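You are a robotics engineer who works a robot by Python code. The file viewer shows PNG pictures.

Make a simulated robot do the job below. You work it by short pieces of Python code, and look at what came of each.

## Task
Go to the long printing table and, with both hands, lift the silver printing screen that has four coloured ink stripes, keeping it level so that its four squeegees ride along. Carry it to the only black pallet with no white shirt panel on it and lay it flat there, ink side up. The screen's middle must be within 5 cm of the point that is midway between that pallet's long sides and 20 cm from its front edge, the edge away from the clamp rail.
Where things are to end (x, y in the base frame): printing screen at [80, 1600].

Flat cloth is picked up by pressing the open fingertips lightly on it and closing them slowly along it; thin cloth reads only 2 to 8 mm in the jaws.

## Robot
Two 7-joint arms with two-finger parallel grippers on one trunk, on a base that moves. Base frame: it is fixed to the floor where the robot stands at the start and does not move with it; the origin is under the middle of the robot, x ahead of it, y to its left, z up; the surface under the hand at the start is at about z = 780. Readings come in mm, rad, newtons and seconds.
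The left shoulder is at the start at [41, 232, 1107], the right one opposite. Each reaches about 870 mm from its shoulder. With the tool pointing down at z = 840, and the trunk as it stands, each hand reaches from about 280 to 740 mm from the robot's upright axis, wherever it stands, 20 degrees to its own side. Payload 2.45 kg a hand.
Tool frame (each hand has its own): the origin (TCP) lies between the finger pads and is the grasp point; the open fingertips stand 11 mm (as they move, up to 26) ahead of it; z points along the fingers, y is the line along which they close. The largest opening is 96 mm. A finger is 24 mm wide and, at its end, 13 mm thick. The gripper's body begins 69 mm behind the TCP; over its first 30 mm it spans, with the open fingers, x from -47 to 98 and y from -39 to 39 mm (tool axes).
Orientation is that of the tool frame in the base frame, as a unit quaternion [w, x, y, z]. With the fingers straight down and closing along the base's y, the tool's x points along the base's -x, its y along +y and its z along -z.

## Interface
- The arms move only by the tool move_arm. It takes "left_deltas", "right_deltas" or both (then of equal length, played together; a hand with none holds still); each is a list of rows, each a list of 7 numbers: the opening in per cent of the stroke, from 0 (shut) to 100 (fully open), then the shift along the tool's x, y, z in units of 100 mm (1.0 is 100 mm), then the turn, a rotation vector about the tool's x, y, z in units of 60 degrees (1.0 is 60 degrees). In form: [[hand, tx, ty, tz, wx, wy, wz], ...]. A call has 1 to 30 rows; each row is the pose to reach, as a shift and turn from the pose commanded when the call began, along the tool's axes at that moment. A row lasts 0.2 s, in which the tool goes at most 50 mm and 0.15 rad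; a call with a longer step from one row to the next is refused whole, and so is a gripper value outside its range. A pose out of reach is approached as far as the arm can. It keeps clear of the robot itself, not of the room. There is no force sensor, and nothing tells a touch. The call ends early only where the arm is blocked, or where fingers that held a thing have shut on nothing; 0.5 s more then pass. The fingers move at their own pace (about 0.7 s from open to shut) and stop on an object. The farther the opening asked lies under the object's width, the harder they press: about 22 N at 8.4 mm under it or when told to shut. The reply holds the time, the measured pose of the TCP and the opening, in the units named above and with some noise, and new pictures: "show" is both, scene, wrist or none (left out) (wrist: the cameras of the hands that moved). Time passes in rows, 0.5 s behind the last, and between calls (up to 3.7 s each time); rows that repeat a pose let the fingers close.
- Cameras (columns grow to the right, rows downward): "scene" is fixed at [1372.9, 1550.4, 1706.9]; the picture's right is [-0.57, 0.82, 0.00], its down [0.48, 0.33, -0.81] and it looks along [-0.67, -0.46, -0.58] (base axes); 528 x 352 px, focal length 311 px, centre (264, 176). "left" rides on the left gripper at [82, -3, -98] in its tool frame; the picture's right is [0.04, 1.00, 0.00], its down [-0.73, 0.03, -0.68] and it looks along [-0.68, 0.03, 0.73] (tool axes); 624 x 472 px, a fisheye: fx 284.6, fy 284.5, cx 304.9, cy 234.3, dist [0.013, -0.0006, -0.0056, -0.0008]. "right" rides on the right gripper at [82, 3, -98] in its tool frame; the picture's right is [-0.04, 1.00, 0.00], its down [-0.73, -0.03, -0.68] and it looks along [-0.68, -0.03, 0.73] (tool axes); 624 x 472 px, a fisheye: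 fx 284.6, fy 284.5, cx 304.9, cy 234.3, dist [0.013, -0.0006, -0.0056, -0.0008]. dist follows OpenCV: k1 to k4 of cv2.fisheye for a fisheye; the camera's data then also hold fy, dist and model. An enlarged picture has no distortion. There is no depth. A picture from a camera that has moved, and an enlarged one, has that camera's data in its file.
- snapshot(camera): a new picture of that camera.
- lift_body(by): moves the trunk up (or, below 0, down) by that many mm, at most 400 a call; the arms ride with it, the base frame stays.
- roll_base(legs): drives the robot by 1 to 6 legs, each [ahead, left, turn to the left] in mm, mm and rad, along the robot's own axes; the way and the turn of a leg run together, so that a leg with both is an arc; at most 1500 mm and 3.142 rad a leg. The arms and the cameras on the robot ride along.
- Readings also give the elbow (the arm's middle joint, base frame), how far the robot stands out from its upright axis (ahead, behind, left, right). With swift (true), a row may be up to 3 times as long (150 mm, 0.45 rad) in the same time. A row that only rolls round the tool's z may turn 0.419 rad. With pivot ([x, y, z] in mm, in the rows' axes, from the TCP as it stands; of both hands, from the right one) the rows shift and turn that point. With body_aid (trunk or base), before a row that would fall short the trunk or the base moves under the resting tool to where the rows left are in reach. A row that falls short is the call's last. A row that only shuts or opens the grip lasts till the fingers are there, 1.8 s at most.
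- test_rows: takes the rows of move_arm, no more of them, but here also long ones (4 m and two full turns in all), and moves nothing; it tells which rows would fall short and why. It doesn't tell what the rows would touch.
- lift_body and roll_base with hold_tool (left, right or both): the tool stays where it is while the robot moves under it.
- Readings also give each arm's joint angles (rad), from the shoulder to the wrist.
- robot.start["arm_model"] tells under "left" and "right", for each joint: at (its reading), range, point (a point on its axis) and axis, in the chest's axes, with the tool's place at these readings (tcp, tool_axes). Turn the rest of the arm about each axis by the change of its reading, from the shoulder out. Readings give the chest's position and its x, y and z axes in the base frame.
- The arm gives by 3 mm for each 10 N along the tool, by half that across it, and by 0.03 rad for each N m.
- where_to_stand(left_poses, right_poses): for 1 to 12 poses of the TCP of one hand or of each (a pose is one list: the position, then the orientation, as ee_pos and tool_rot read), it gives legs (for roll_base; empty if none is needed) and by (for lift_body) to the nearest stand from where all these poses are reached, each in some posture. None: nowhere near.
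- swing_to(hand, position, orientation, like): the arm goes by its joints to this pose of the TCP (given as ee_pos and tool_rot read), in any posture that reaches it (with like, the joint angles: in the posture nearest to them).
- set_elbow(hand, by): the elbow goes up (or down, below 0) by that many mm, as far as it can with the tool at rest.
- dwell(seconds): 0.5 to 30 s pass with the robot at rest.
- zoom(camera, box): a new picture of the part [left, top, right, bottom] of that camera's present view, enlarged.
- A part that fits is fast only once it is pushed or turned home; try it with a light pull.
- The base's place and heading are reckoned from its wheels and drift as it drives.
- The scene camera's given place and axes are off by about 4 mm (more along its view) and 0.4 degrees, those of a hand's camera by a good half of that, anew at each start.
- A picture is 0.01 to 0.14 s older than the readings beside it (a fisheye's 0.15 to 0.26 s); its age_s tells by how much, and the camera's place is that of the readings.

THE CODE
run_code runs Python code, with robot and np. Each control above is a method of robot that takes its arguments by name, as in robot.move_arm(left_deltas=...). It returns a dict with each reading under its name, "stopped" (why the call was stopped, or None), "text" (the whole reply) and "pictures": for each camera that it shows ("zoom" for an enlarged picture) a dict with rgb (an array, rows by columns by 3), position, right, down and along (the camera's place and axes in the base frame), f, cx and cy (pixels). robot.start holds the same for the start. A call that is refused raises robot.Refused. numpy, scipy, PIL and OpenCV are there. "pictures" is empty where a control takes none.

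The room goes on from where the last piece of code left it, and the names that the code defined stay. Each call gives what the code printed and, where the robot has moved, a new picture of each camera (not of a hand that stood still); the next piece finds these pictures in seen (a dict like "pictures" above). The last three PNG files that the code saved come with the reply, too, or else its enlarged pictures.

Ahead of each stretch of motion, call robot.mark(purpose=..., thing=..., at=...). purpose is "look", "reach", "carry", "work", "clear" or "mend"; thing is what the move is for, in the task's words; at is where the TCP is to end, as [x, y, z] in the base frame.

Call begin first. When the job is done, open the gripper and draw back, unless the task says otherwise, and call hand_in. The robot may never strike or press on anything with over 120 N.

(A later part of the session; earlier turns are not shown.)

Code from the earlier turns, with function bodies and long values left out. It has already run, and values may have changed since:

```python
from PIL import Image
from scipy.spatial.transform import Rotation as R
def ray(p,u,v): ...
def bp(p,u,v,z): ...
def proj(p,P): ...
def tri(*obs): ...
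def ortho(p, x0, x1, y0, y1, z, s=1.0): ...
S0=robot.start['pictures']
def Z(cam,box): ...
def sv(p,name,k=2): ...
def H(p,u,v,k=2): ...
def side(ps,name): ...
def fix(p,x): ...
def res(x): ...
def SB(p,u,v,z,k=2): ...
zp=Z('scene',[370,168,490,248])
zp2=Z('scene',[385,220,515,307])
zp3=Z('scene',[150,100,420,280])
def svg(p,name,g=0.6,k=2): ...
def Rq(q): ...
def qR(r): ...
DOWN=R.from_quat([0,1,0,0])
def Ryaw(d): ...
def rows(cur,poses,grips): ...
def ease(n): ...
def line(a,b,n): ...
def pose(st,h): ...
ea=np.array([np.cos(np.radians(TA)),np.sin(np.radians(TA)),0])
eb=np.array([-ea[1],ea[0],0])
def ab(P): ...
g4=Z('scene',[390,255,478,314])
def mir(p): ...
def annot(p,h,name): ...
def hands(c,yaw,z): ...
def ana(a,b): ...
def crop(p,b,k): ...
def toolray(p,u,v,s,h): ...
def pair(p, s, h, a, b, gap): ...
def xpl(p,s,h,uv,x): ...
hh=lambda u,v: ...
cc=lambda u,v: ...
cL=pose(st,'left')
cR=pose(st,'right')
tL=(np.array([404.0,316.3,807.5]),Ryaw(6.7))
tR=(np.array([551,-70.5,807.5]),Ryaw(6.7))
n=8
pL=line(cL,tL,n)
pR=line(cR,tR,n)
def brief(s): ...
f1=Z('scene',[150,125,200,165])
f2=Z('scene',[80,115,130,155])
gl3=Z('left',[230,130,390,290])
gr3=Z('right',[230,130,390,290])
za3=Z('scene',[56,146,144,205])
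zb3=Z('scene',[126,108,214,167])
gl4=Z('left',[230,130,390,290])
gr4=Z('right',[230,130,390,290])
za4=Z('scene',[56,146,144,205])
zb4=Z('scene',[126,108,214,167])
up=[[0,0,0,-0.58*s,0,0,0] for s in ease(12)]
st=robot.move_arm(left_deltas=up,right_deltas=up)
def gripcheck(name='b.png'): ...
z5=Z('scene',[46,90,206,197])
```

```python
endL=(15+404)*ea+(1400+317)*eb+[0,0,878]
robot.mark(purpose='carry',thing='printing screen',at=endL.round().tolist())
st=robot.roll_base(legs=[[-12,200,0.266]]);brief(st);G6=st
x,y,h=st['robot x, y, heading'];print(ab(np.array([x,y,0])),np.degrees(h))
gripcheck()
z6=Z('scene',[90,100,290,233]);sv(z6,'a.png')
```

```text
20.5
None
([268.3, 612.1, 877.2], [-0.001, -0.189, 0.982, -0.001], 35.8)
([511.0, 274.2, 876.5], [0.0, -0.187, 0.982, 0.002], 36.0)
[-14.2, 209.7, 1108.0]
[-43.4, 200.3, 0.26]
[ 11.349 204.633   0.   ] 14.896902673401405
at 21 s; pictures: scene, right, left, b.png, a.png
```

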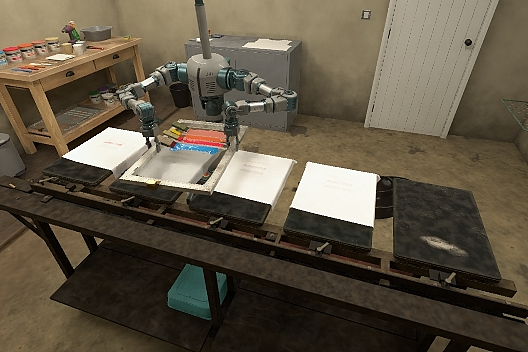

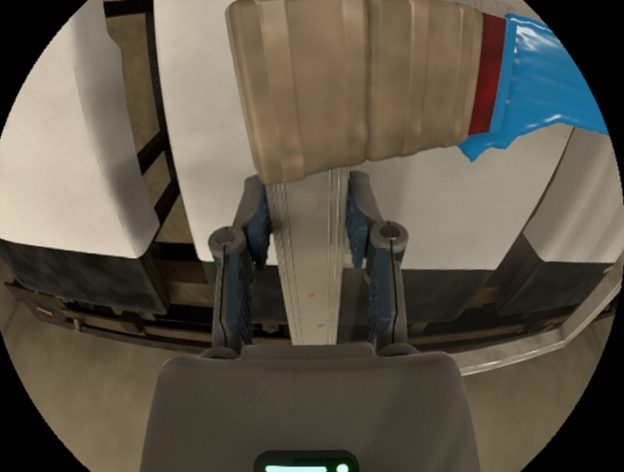

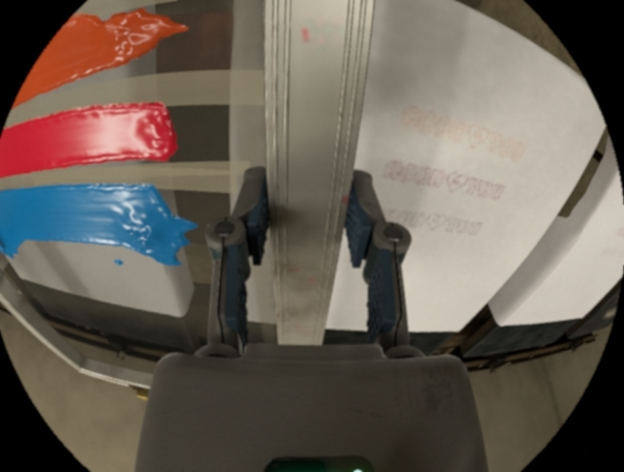

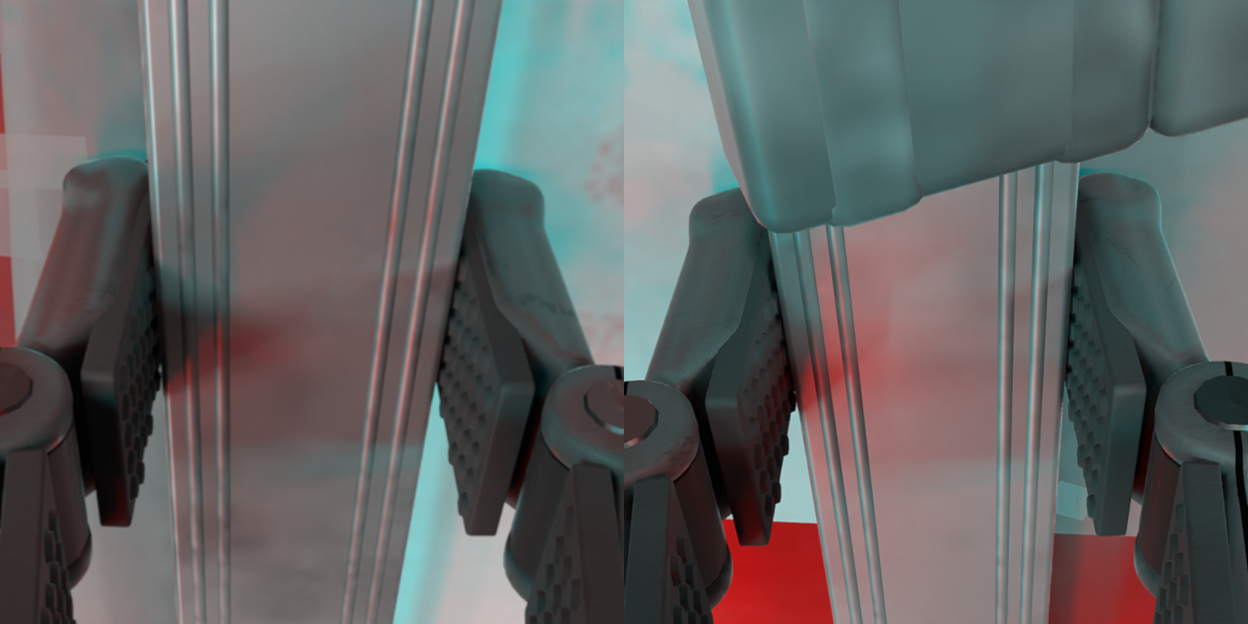

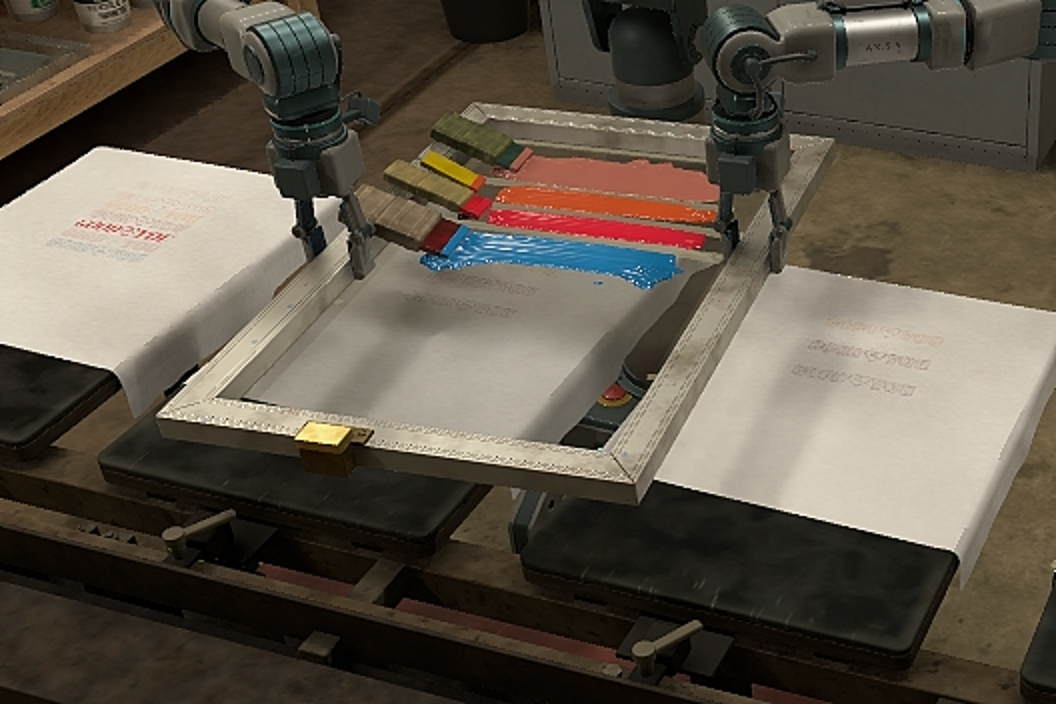

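```python
np.set_printoptions(precision=1,suppress=True)
def screenpose(pts,z):
    Q={k:ab(SB(p,u,v,z)) for k,(p,u,v) in pts.items()}
    c=sum(Q.values())/4;d=Q['FL']-Q['NL']+Q['FR']-Q['NR'];e=Q['FL']-Q['FR']+Q['NL']-Q['NR']
    print(Q,'\ncentre',c,'yaw',np.degrees(np.arctan2(d[1],d[0])),np.degrees(np.arctan2(-e[0],e[1])),'size',np.linalg.norm(d)/2,np.linalg.norm(e)/2)
    return c
screenpose({'FR':(z6,156,413),'FL':(z6,636,484),'NL':(z6,836,139),'NR':(z6,473,102)},873)
print({k:ab(v) for k,v in {'NR':SB(zp,208,83,780),'NL':SB(zp,899,204,780),'FR':SB(zp2,78,284,780),'FL':SB(zp2,950,487,780)}.items()})
print('knobs',ab(SB(z6,176,533,802)),ab(SB(z6,644,650,802)),ab(SB(zp3,661,582,802)),ab(SB(zp2,513,490,802)))
print('given',ab(np.array([80,1600,0])))
```

```text
{'FR': array([853.2, 143.3, 873. ]), 'FL': array([811. , 581.3, 873. ]), 'NL': array([174.9, 513.9, 873. ]), 'NR': array([219.7,  75.8, 873. ])} 
centre [514.7 328.6 873. ] yaw 6.063021481242245 5.668011207018898 size 638.3551762655043 440.18420381515807
{'NR': array([ 308.3, 1352.3,  780. ]), 'NL': array([ 308.1, 1708.8,  780. ]), 'FR': array([ 837.1, 1352.2,  780. ]), 'FL': array([ 835.4, 1707.7,  780. ])}
knobs [917.  192.8 802. ] [919. 634. 802.] [ 916.6 1078.   802. ] [ 916.6 1519.5  802. ]
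given [ 502.  1521.3    0. ]
at 21 s; pictures: none, as the robot has not moved
```

```python
robot.mark(purpose='carry',thing='printing screen',at=endL.round().tolist())
st=robot.roll_base(legs=[[-11,1197,0]]);brief(st);G7=st
x,y,h=st['robot x, y, heading'];print(ab(np.array([x,y,0])),np.degrees(h))
gripcheck()
z7=Z('scene',[300,130,528,300]);sv(z7,'a.png')
```

```text
26.6
None
([-72.0, 1772.8, 876.0], [0.0, -0.198, 0.98, -0.001], 35.8)
([175.6, 1441.6, 875.8], [-0.001, -0.197, 0.98, 0.001], 36.0)
[-348.7, 1368.0, 1106.9]
[-372.2, 1355.3, 0.282]
[   1.1 1405.5    0. ] 16.157409822689214
at 27 s; pictures: scene, right, left, b.png, a.png
```

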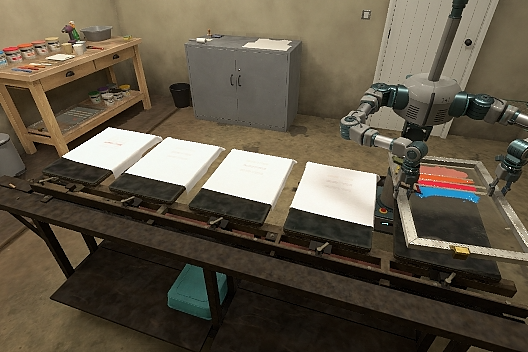

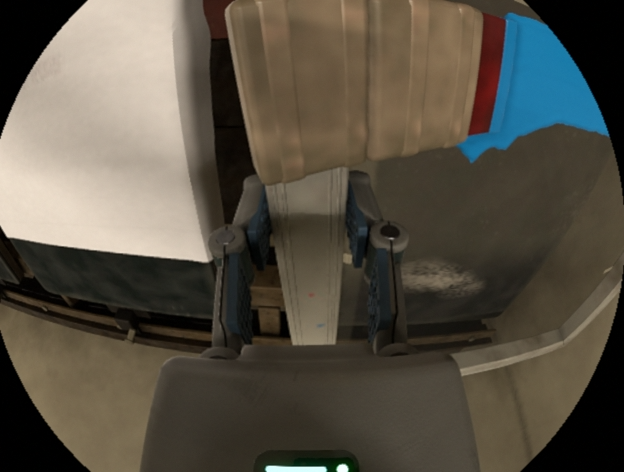

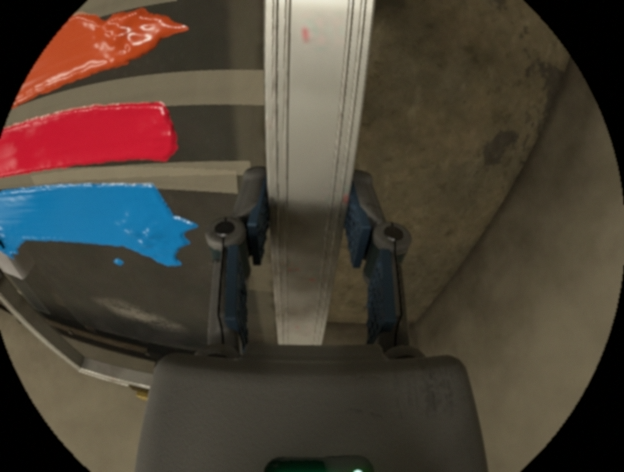

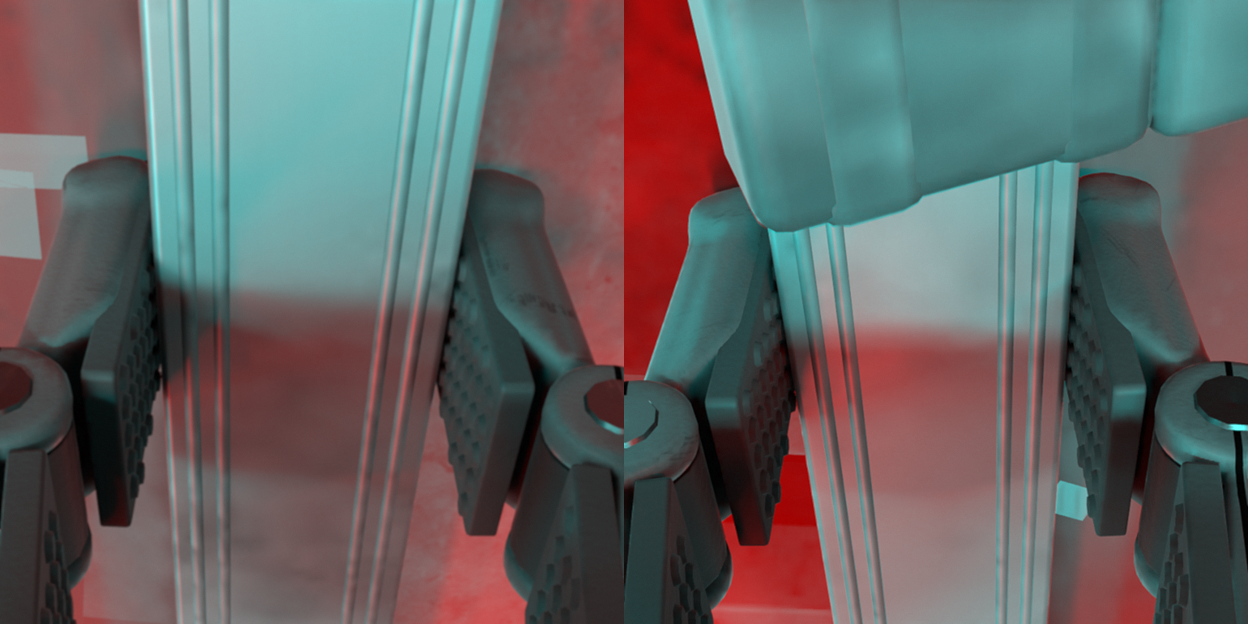

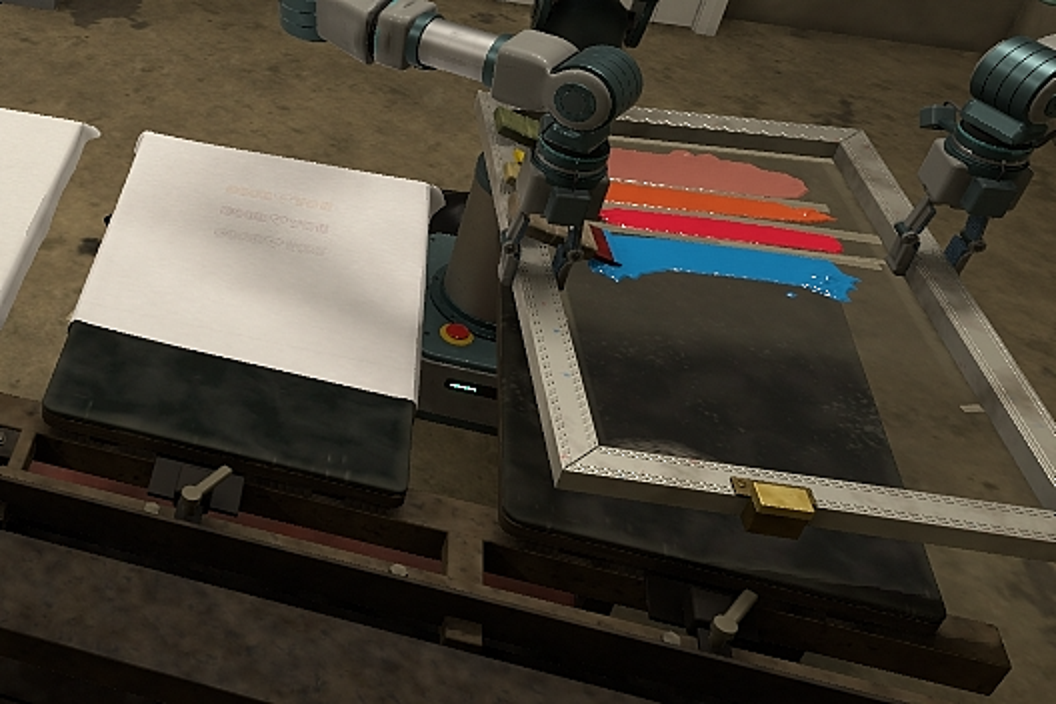

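```python
Q={k:ab(SB(z7,u,v,872)) for k,(u,v) in {'FR':(562,471),'FRi':(599,446),'NR':(477,90),'NL':(862,129),'NLi':(841,144),'FLi':(1056,508)}.items()}
print(Q)
c=(Q['FR']+Q['NL'])/2;d=Q['FR']-Q['NR'];e=Q['NL']-Q['NR']
print(c,np.degrees(np.arctan2(d[1],d[0])),np.degrees(np.arctan2(-e[0],e[1])),np.linalg.norm(d),np.linalg.norm(e))
PL,rL=pose(st,'left');PR,rR=pose(st,'right')
print('odometry centre',ab((PL+PR)/2+rL.apply([-18,0,0])),[(r*DOWN.inv()).as_euler('zyx',degrees=True) for r in(rL,rR)])
print('bracket',[ab(SB(z7,u,v,880)) for u,v in[(752,482),(807,489),(816,514),(757,507)]],ab(SB(z7,797,539,850)))
print('clamp lever',ab(SB(zp2,563,428,798)),'block',ab(SB(g4,600,203,782)),ab(SB(g4,712,228,782)))
z8=Z('scene',[385,140,473,215]);svg(z8,'a.png',0.7)
z9=Z('right',[200,0,500,60]);svg(z9,'b.png',0.8,1)
```

```text
{'FR': array([ 856.7, 1378.6,  872. ]), 'FRi': array([ 815.8, 1410.4,  872. ]), 'NR': array([ 219. , 1304.8,  872. ]), 'NL': array([ 167.9, 1741.5,  872. ]), 'NLi': array([ 212.4, 1710.9,  872. ]), 'FLi': array([ 770.3, 1764.8,  872. ])}
[ 512.3 1560.1  872. ] 6.601215687163894 6.665299241963635 641.9481344376499 439.7177314330016
odometry centre [ 494.6 1538.1  875.9] [array([22.8, -0. , -0.1]), array([22.7,  0.1,  0.1])]
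bracket [array([ 827.7, 1526.6,  880. ]), array([ 821.6, 1568.9,  880. ]), array([ 848.9, 1570.8,  880. ]), array([ 856. , 1526.3,  880. ])] [ 851.2 1566.7  850. ]
clamp lever [ 871.6 1546.1  798. ] block [ 868.4 1505.5  782. ] [ 867.6 1536.   782. ]
at 27 s; pictures: a.png, b.png
```

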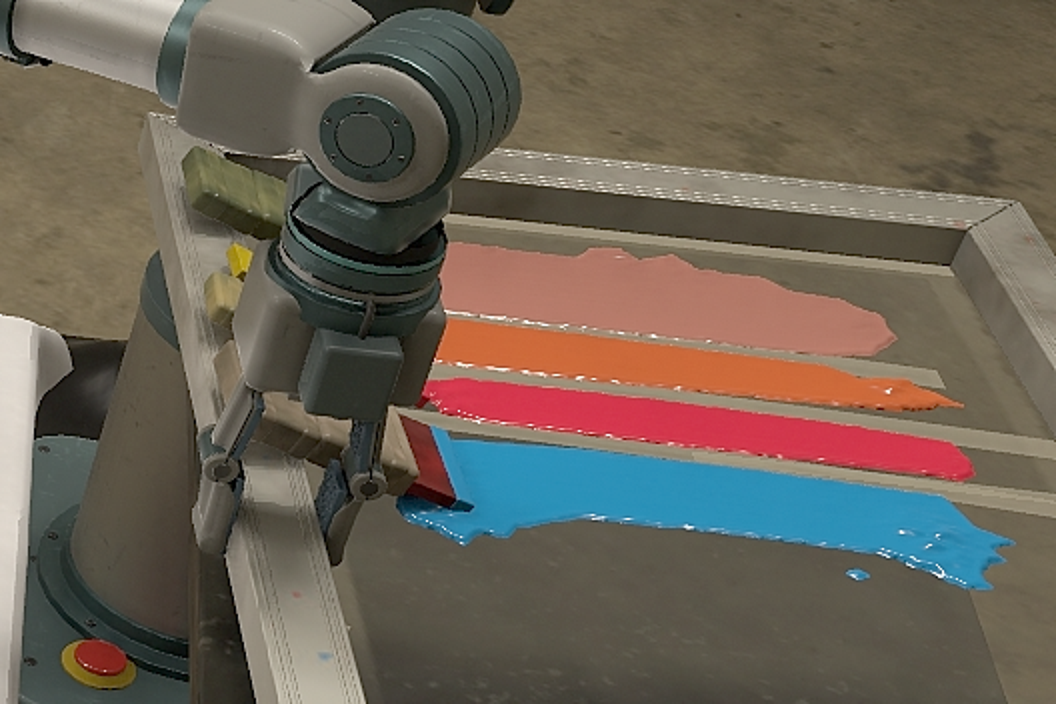

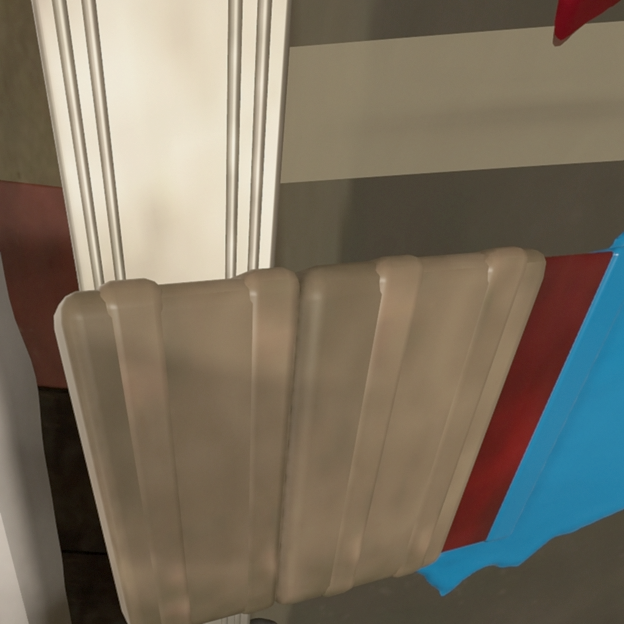

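```python
yaw0=22.75;Rt=R.from_euler('z',yaw0-6.6,degrees=True)
cL=(PL,Ryaw(yaw0));cR=(PR,Ryaw(yaw0))
c0=(PL+PR)/2+cL[1].apply([-18,0,0]);sh=Rt.apply([-10,-30,0])
n=20;sz=ease(n);sh_=np.r_[ease(14),np.ones(6)]
def path(c):
    out=[]
    for a,b in zip(sh_,sz):
        Rz=R.from_euler('z',-6.6*a,degrees=True)
        out.append((c0+sh*a+Rz.apply(c[0]-c0)+[0,0,-71*b],Rz*c[1]))
    return out
pL,pR=path(cL),path(cR)
rl,rr=rows(cL,pL,[0]*n),rows(cR,pR,[0]*n)
t=robot.test_rows(left_deltas=rl,right_deltas=rr)['text'];print(t)
if 'every row is in reach' in t:
    robot.mark(purpose='carry',thing='printing screen',at=pL[-1][0].round().tolist())
    st=robot.move_arm(left_deltas=rl,right_deltas=rr);brief(st);G8=st
    print(pL[-1][0],pR[-1][0])
    gripcheck()
    z10=Z('scene',[330,150,528,300]);svg(z10,'a.png',0.8)
```

```text
every row is in reach
30.6
None
([-54.5, 1754.6, 808.1], [0.0, -0.141, 0.99, -0.001], 35.8)
([155.0, 1395.8, 808.3], [0.0, -0.141, 0.99, 0.001], 36.0)
[-347.6, 1362.8, 1108.7]
[-372.0, 1354.9, 0.282]
[ -54.1 1756.3  805. ] [ 153.8 1398.8  804.8]
at 31 s; pictures: scene, right, left, b.png, a.png
```

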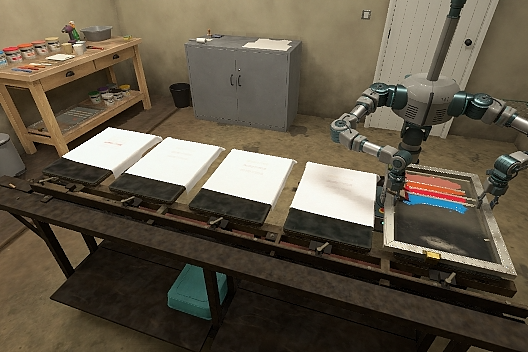

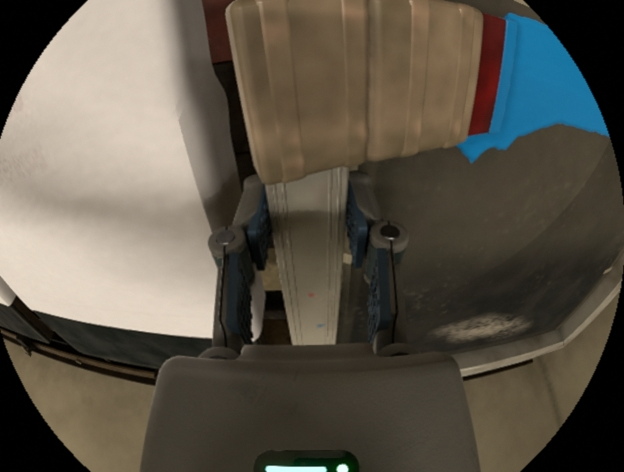

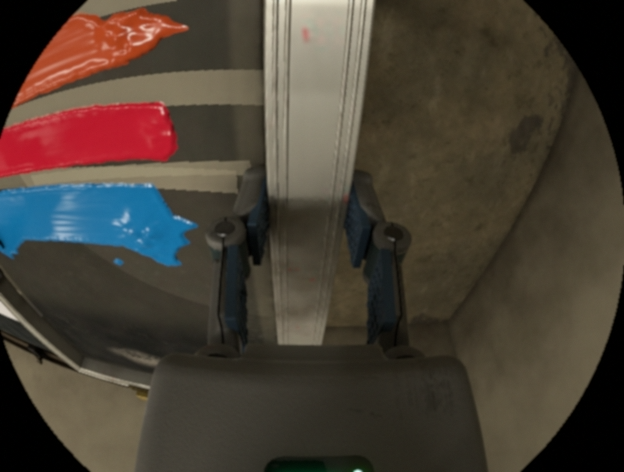

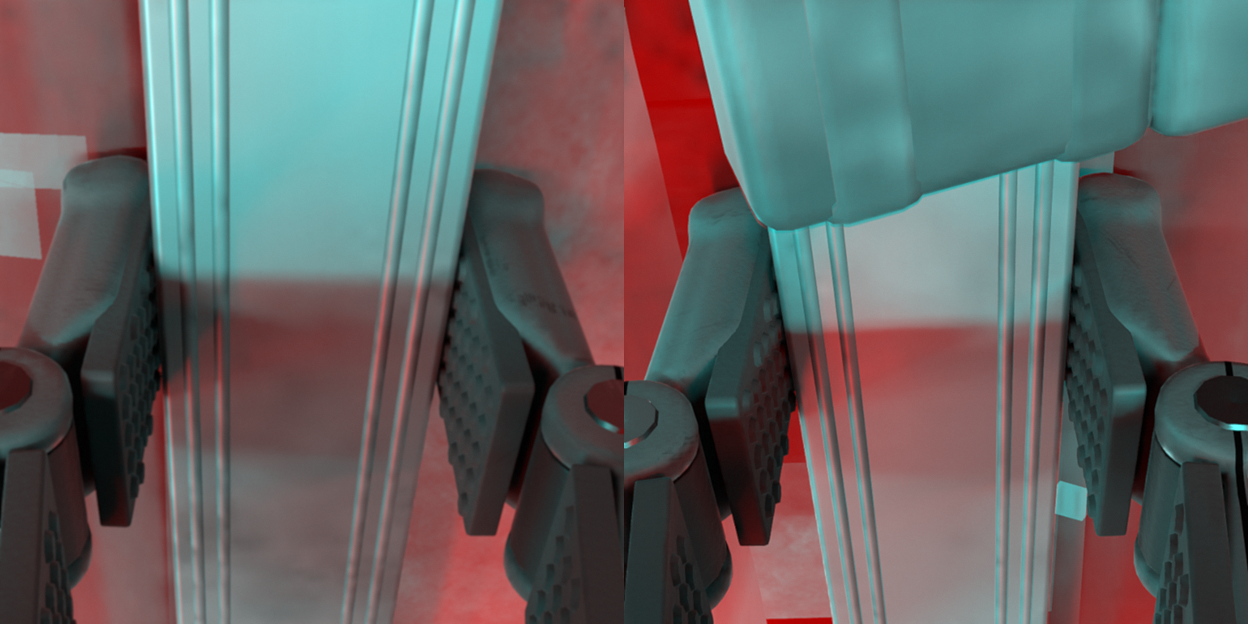

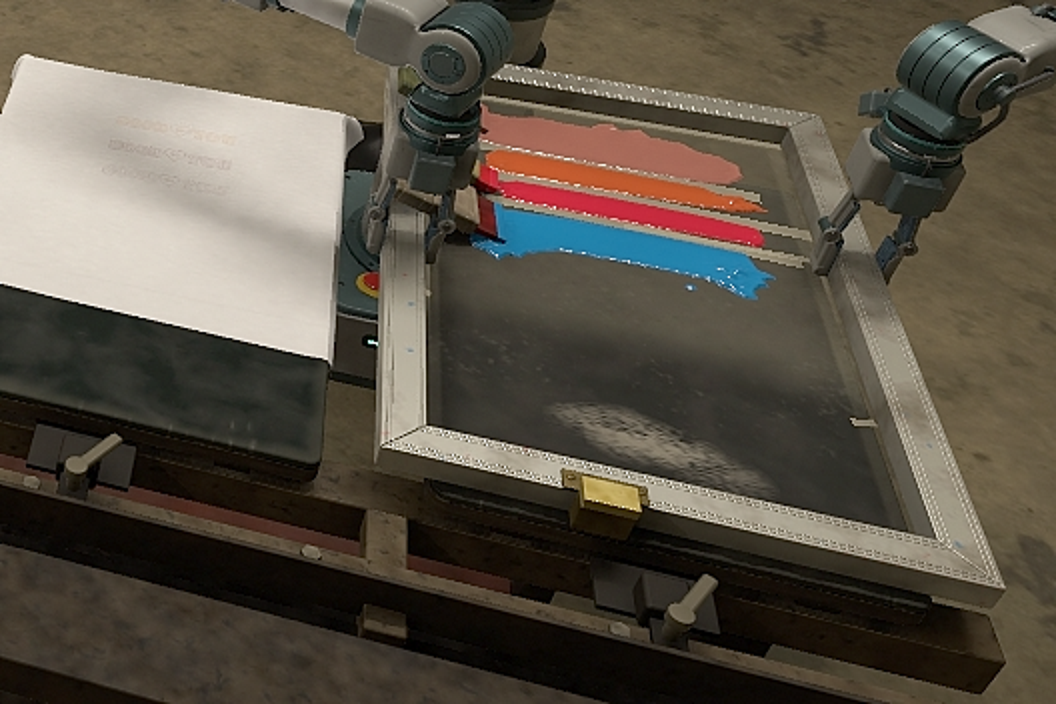

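```python
c=screenpose({'FR':(z10,379,447),'FL':(z10,1006,589),'NL':(z10,820,113),'NR':(z10,388,47)},803)
print('diag centre',(ab(SB(z10,379,447,803))+ab(SB(z10,820,113,803)))/2,'target',[508.2,1530.3])
```

```text
{'FR': array([ 822. , 1308.6,  803. ]), 'FL': array([ 819.5, 1748.2,  803. ]), 'NL': array([ 179.1, 1748.8,  803. ]), 'NR': array([ 188.1, 1307. ,  803. ])} 
centre [ 502.2 1528.2  803. ] yaw 0.04386490320958478 0.7489099778628759 size 637.1646077228191 440.7884764793956
diag centre [ 500.5 1528.7  803. ] target [508.2, 1530.3]
at 31 s; pictures: none, as the robot has not moved
```

```python
rw=[[56,0,0,0,0,0,0]]*2+[[56+44*max(0,(s-0.5)*2),0,0,-1.4*s,0,0,0] for s in ease(9)]
robot.mark(purpose='clear',thing='printing screen',at=[-54,1755,946])
st=robot.move_arm(left_deltas=rw[:1],right_deltas=rw[:1]);print(st['left_finger_gap'],st['right_finger_gap'])
if min(st['left_finger_gap'],st['right_finger_gap'])>45:
    st=robot.move_arm(left_deltas=rw[2:],right_deltas=rw[2:]);brief(st)
z11=Z('scene',[330,150,528,300]);svg(z11,'a.png',0.8)
z12=Z('scene',[365,155,453,214]);svg(z12,'b.png',0.7)
sn=robot.snapshot(camera='scene')['pictures']['scene']
Image.fromarray(ana(S0['scene'],sn)).resize((1056,704),Image.BICUBIC).save('c.png')
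```

```text
53.8 53.8
33.8
None
([-54.9, 1753.8, 948.3], [0.001, -0.141, 0.99, -0.002], 96.3)
([154.5, 1394.7, 946.4], [-0.001, -0.141, 0.99, 0.002], 95.8)
[-348.5, 1362.0, 1107.0]
[-372.1, 1354.9, 0.282]
at 34 s; pictures: scene, right, left, a.png, b.png, c.png
```

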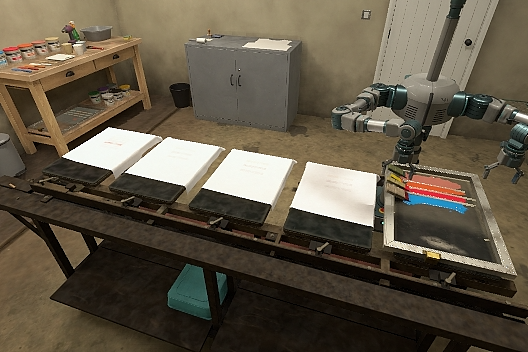

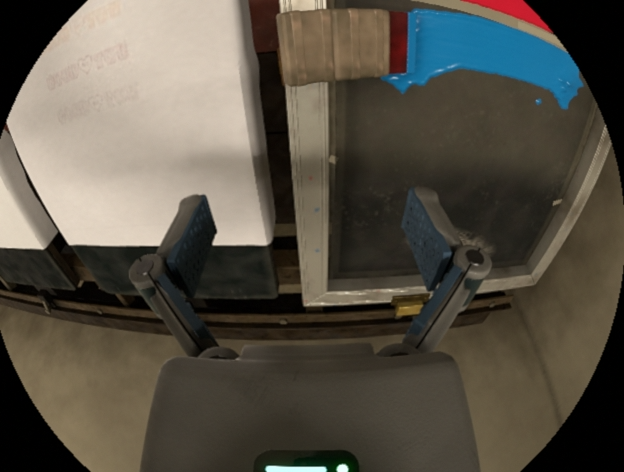

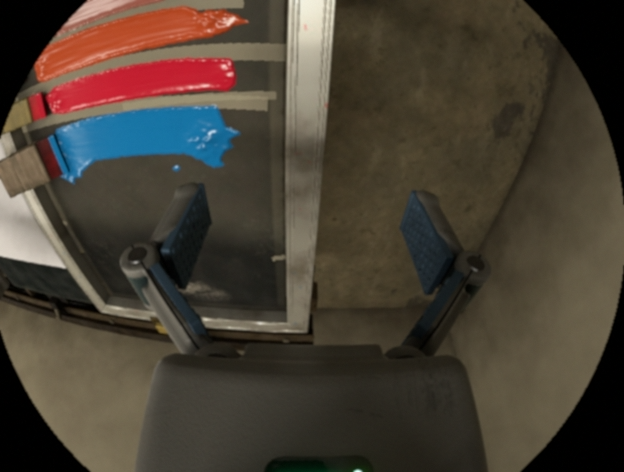

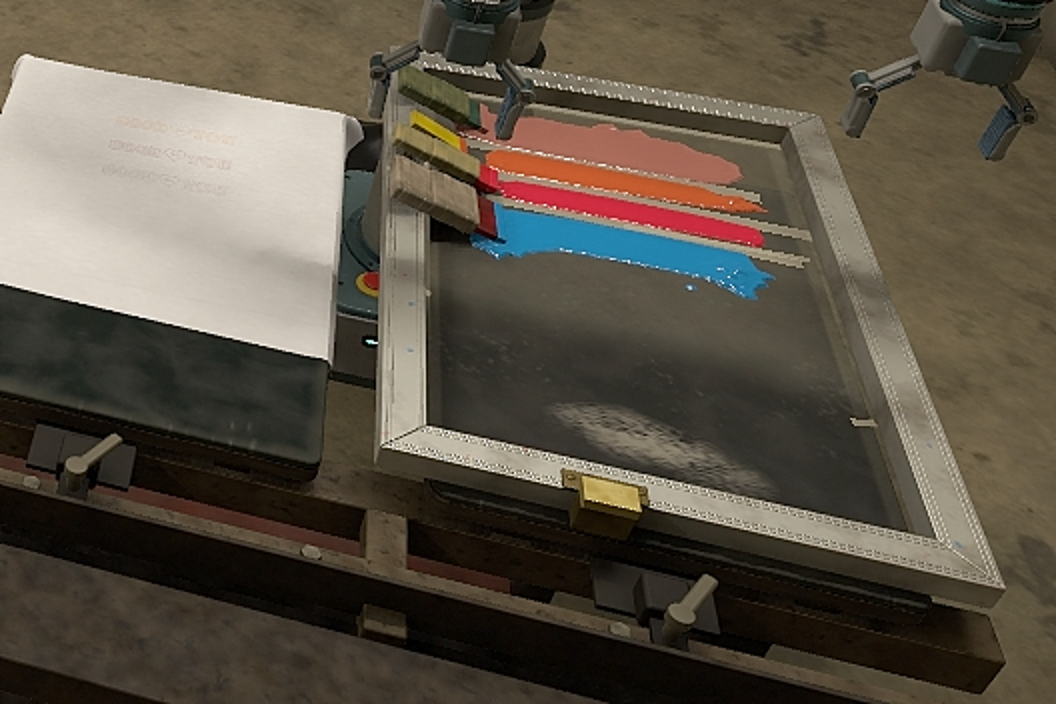

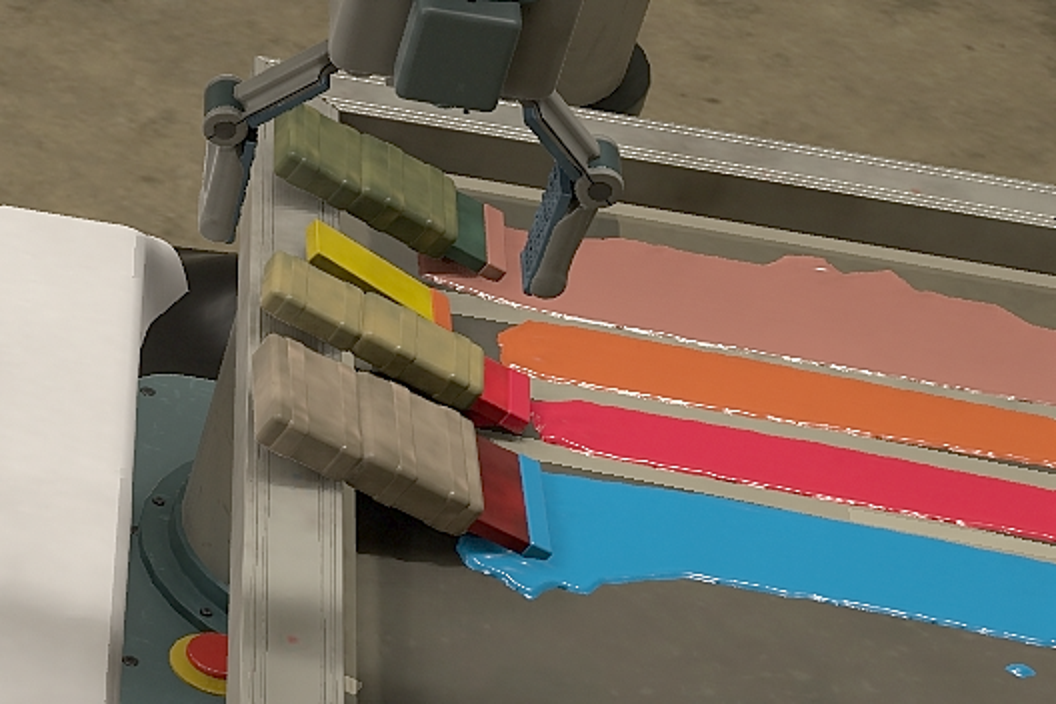

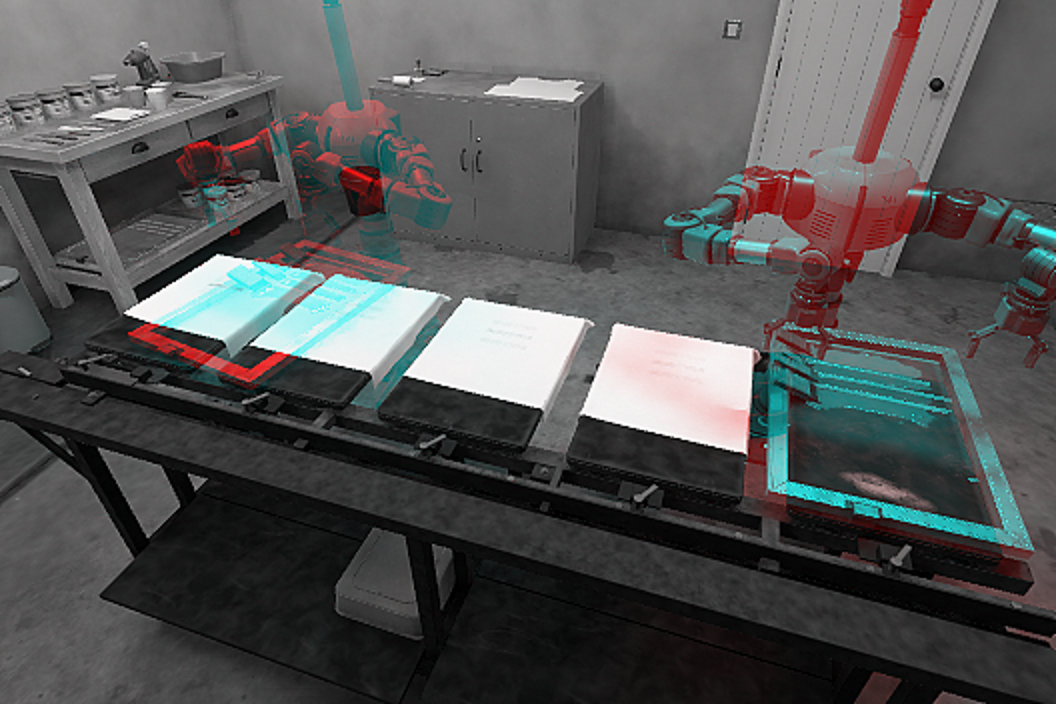

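Request:
hand_in()

```text
Handed in.
```

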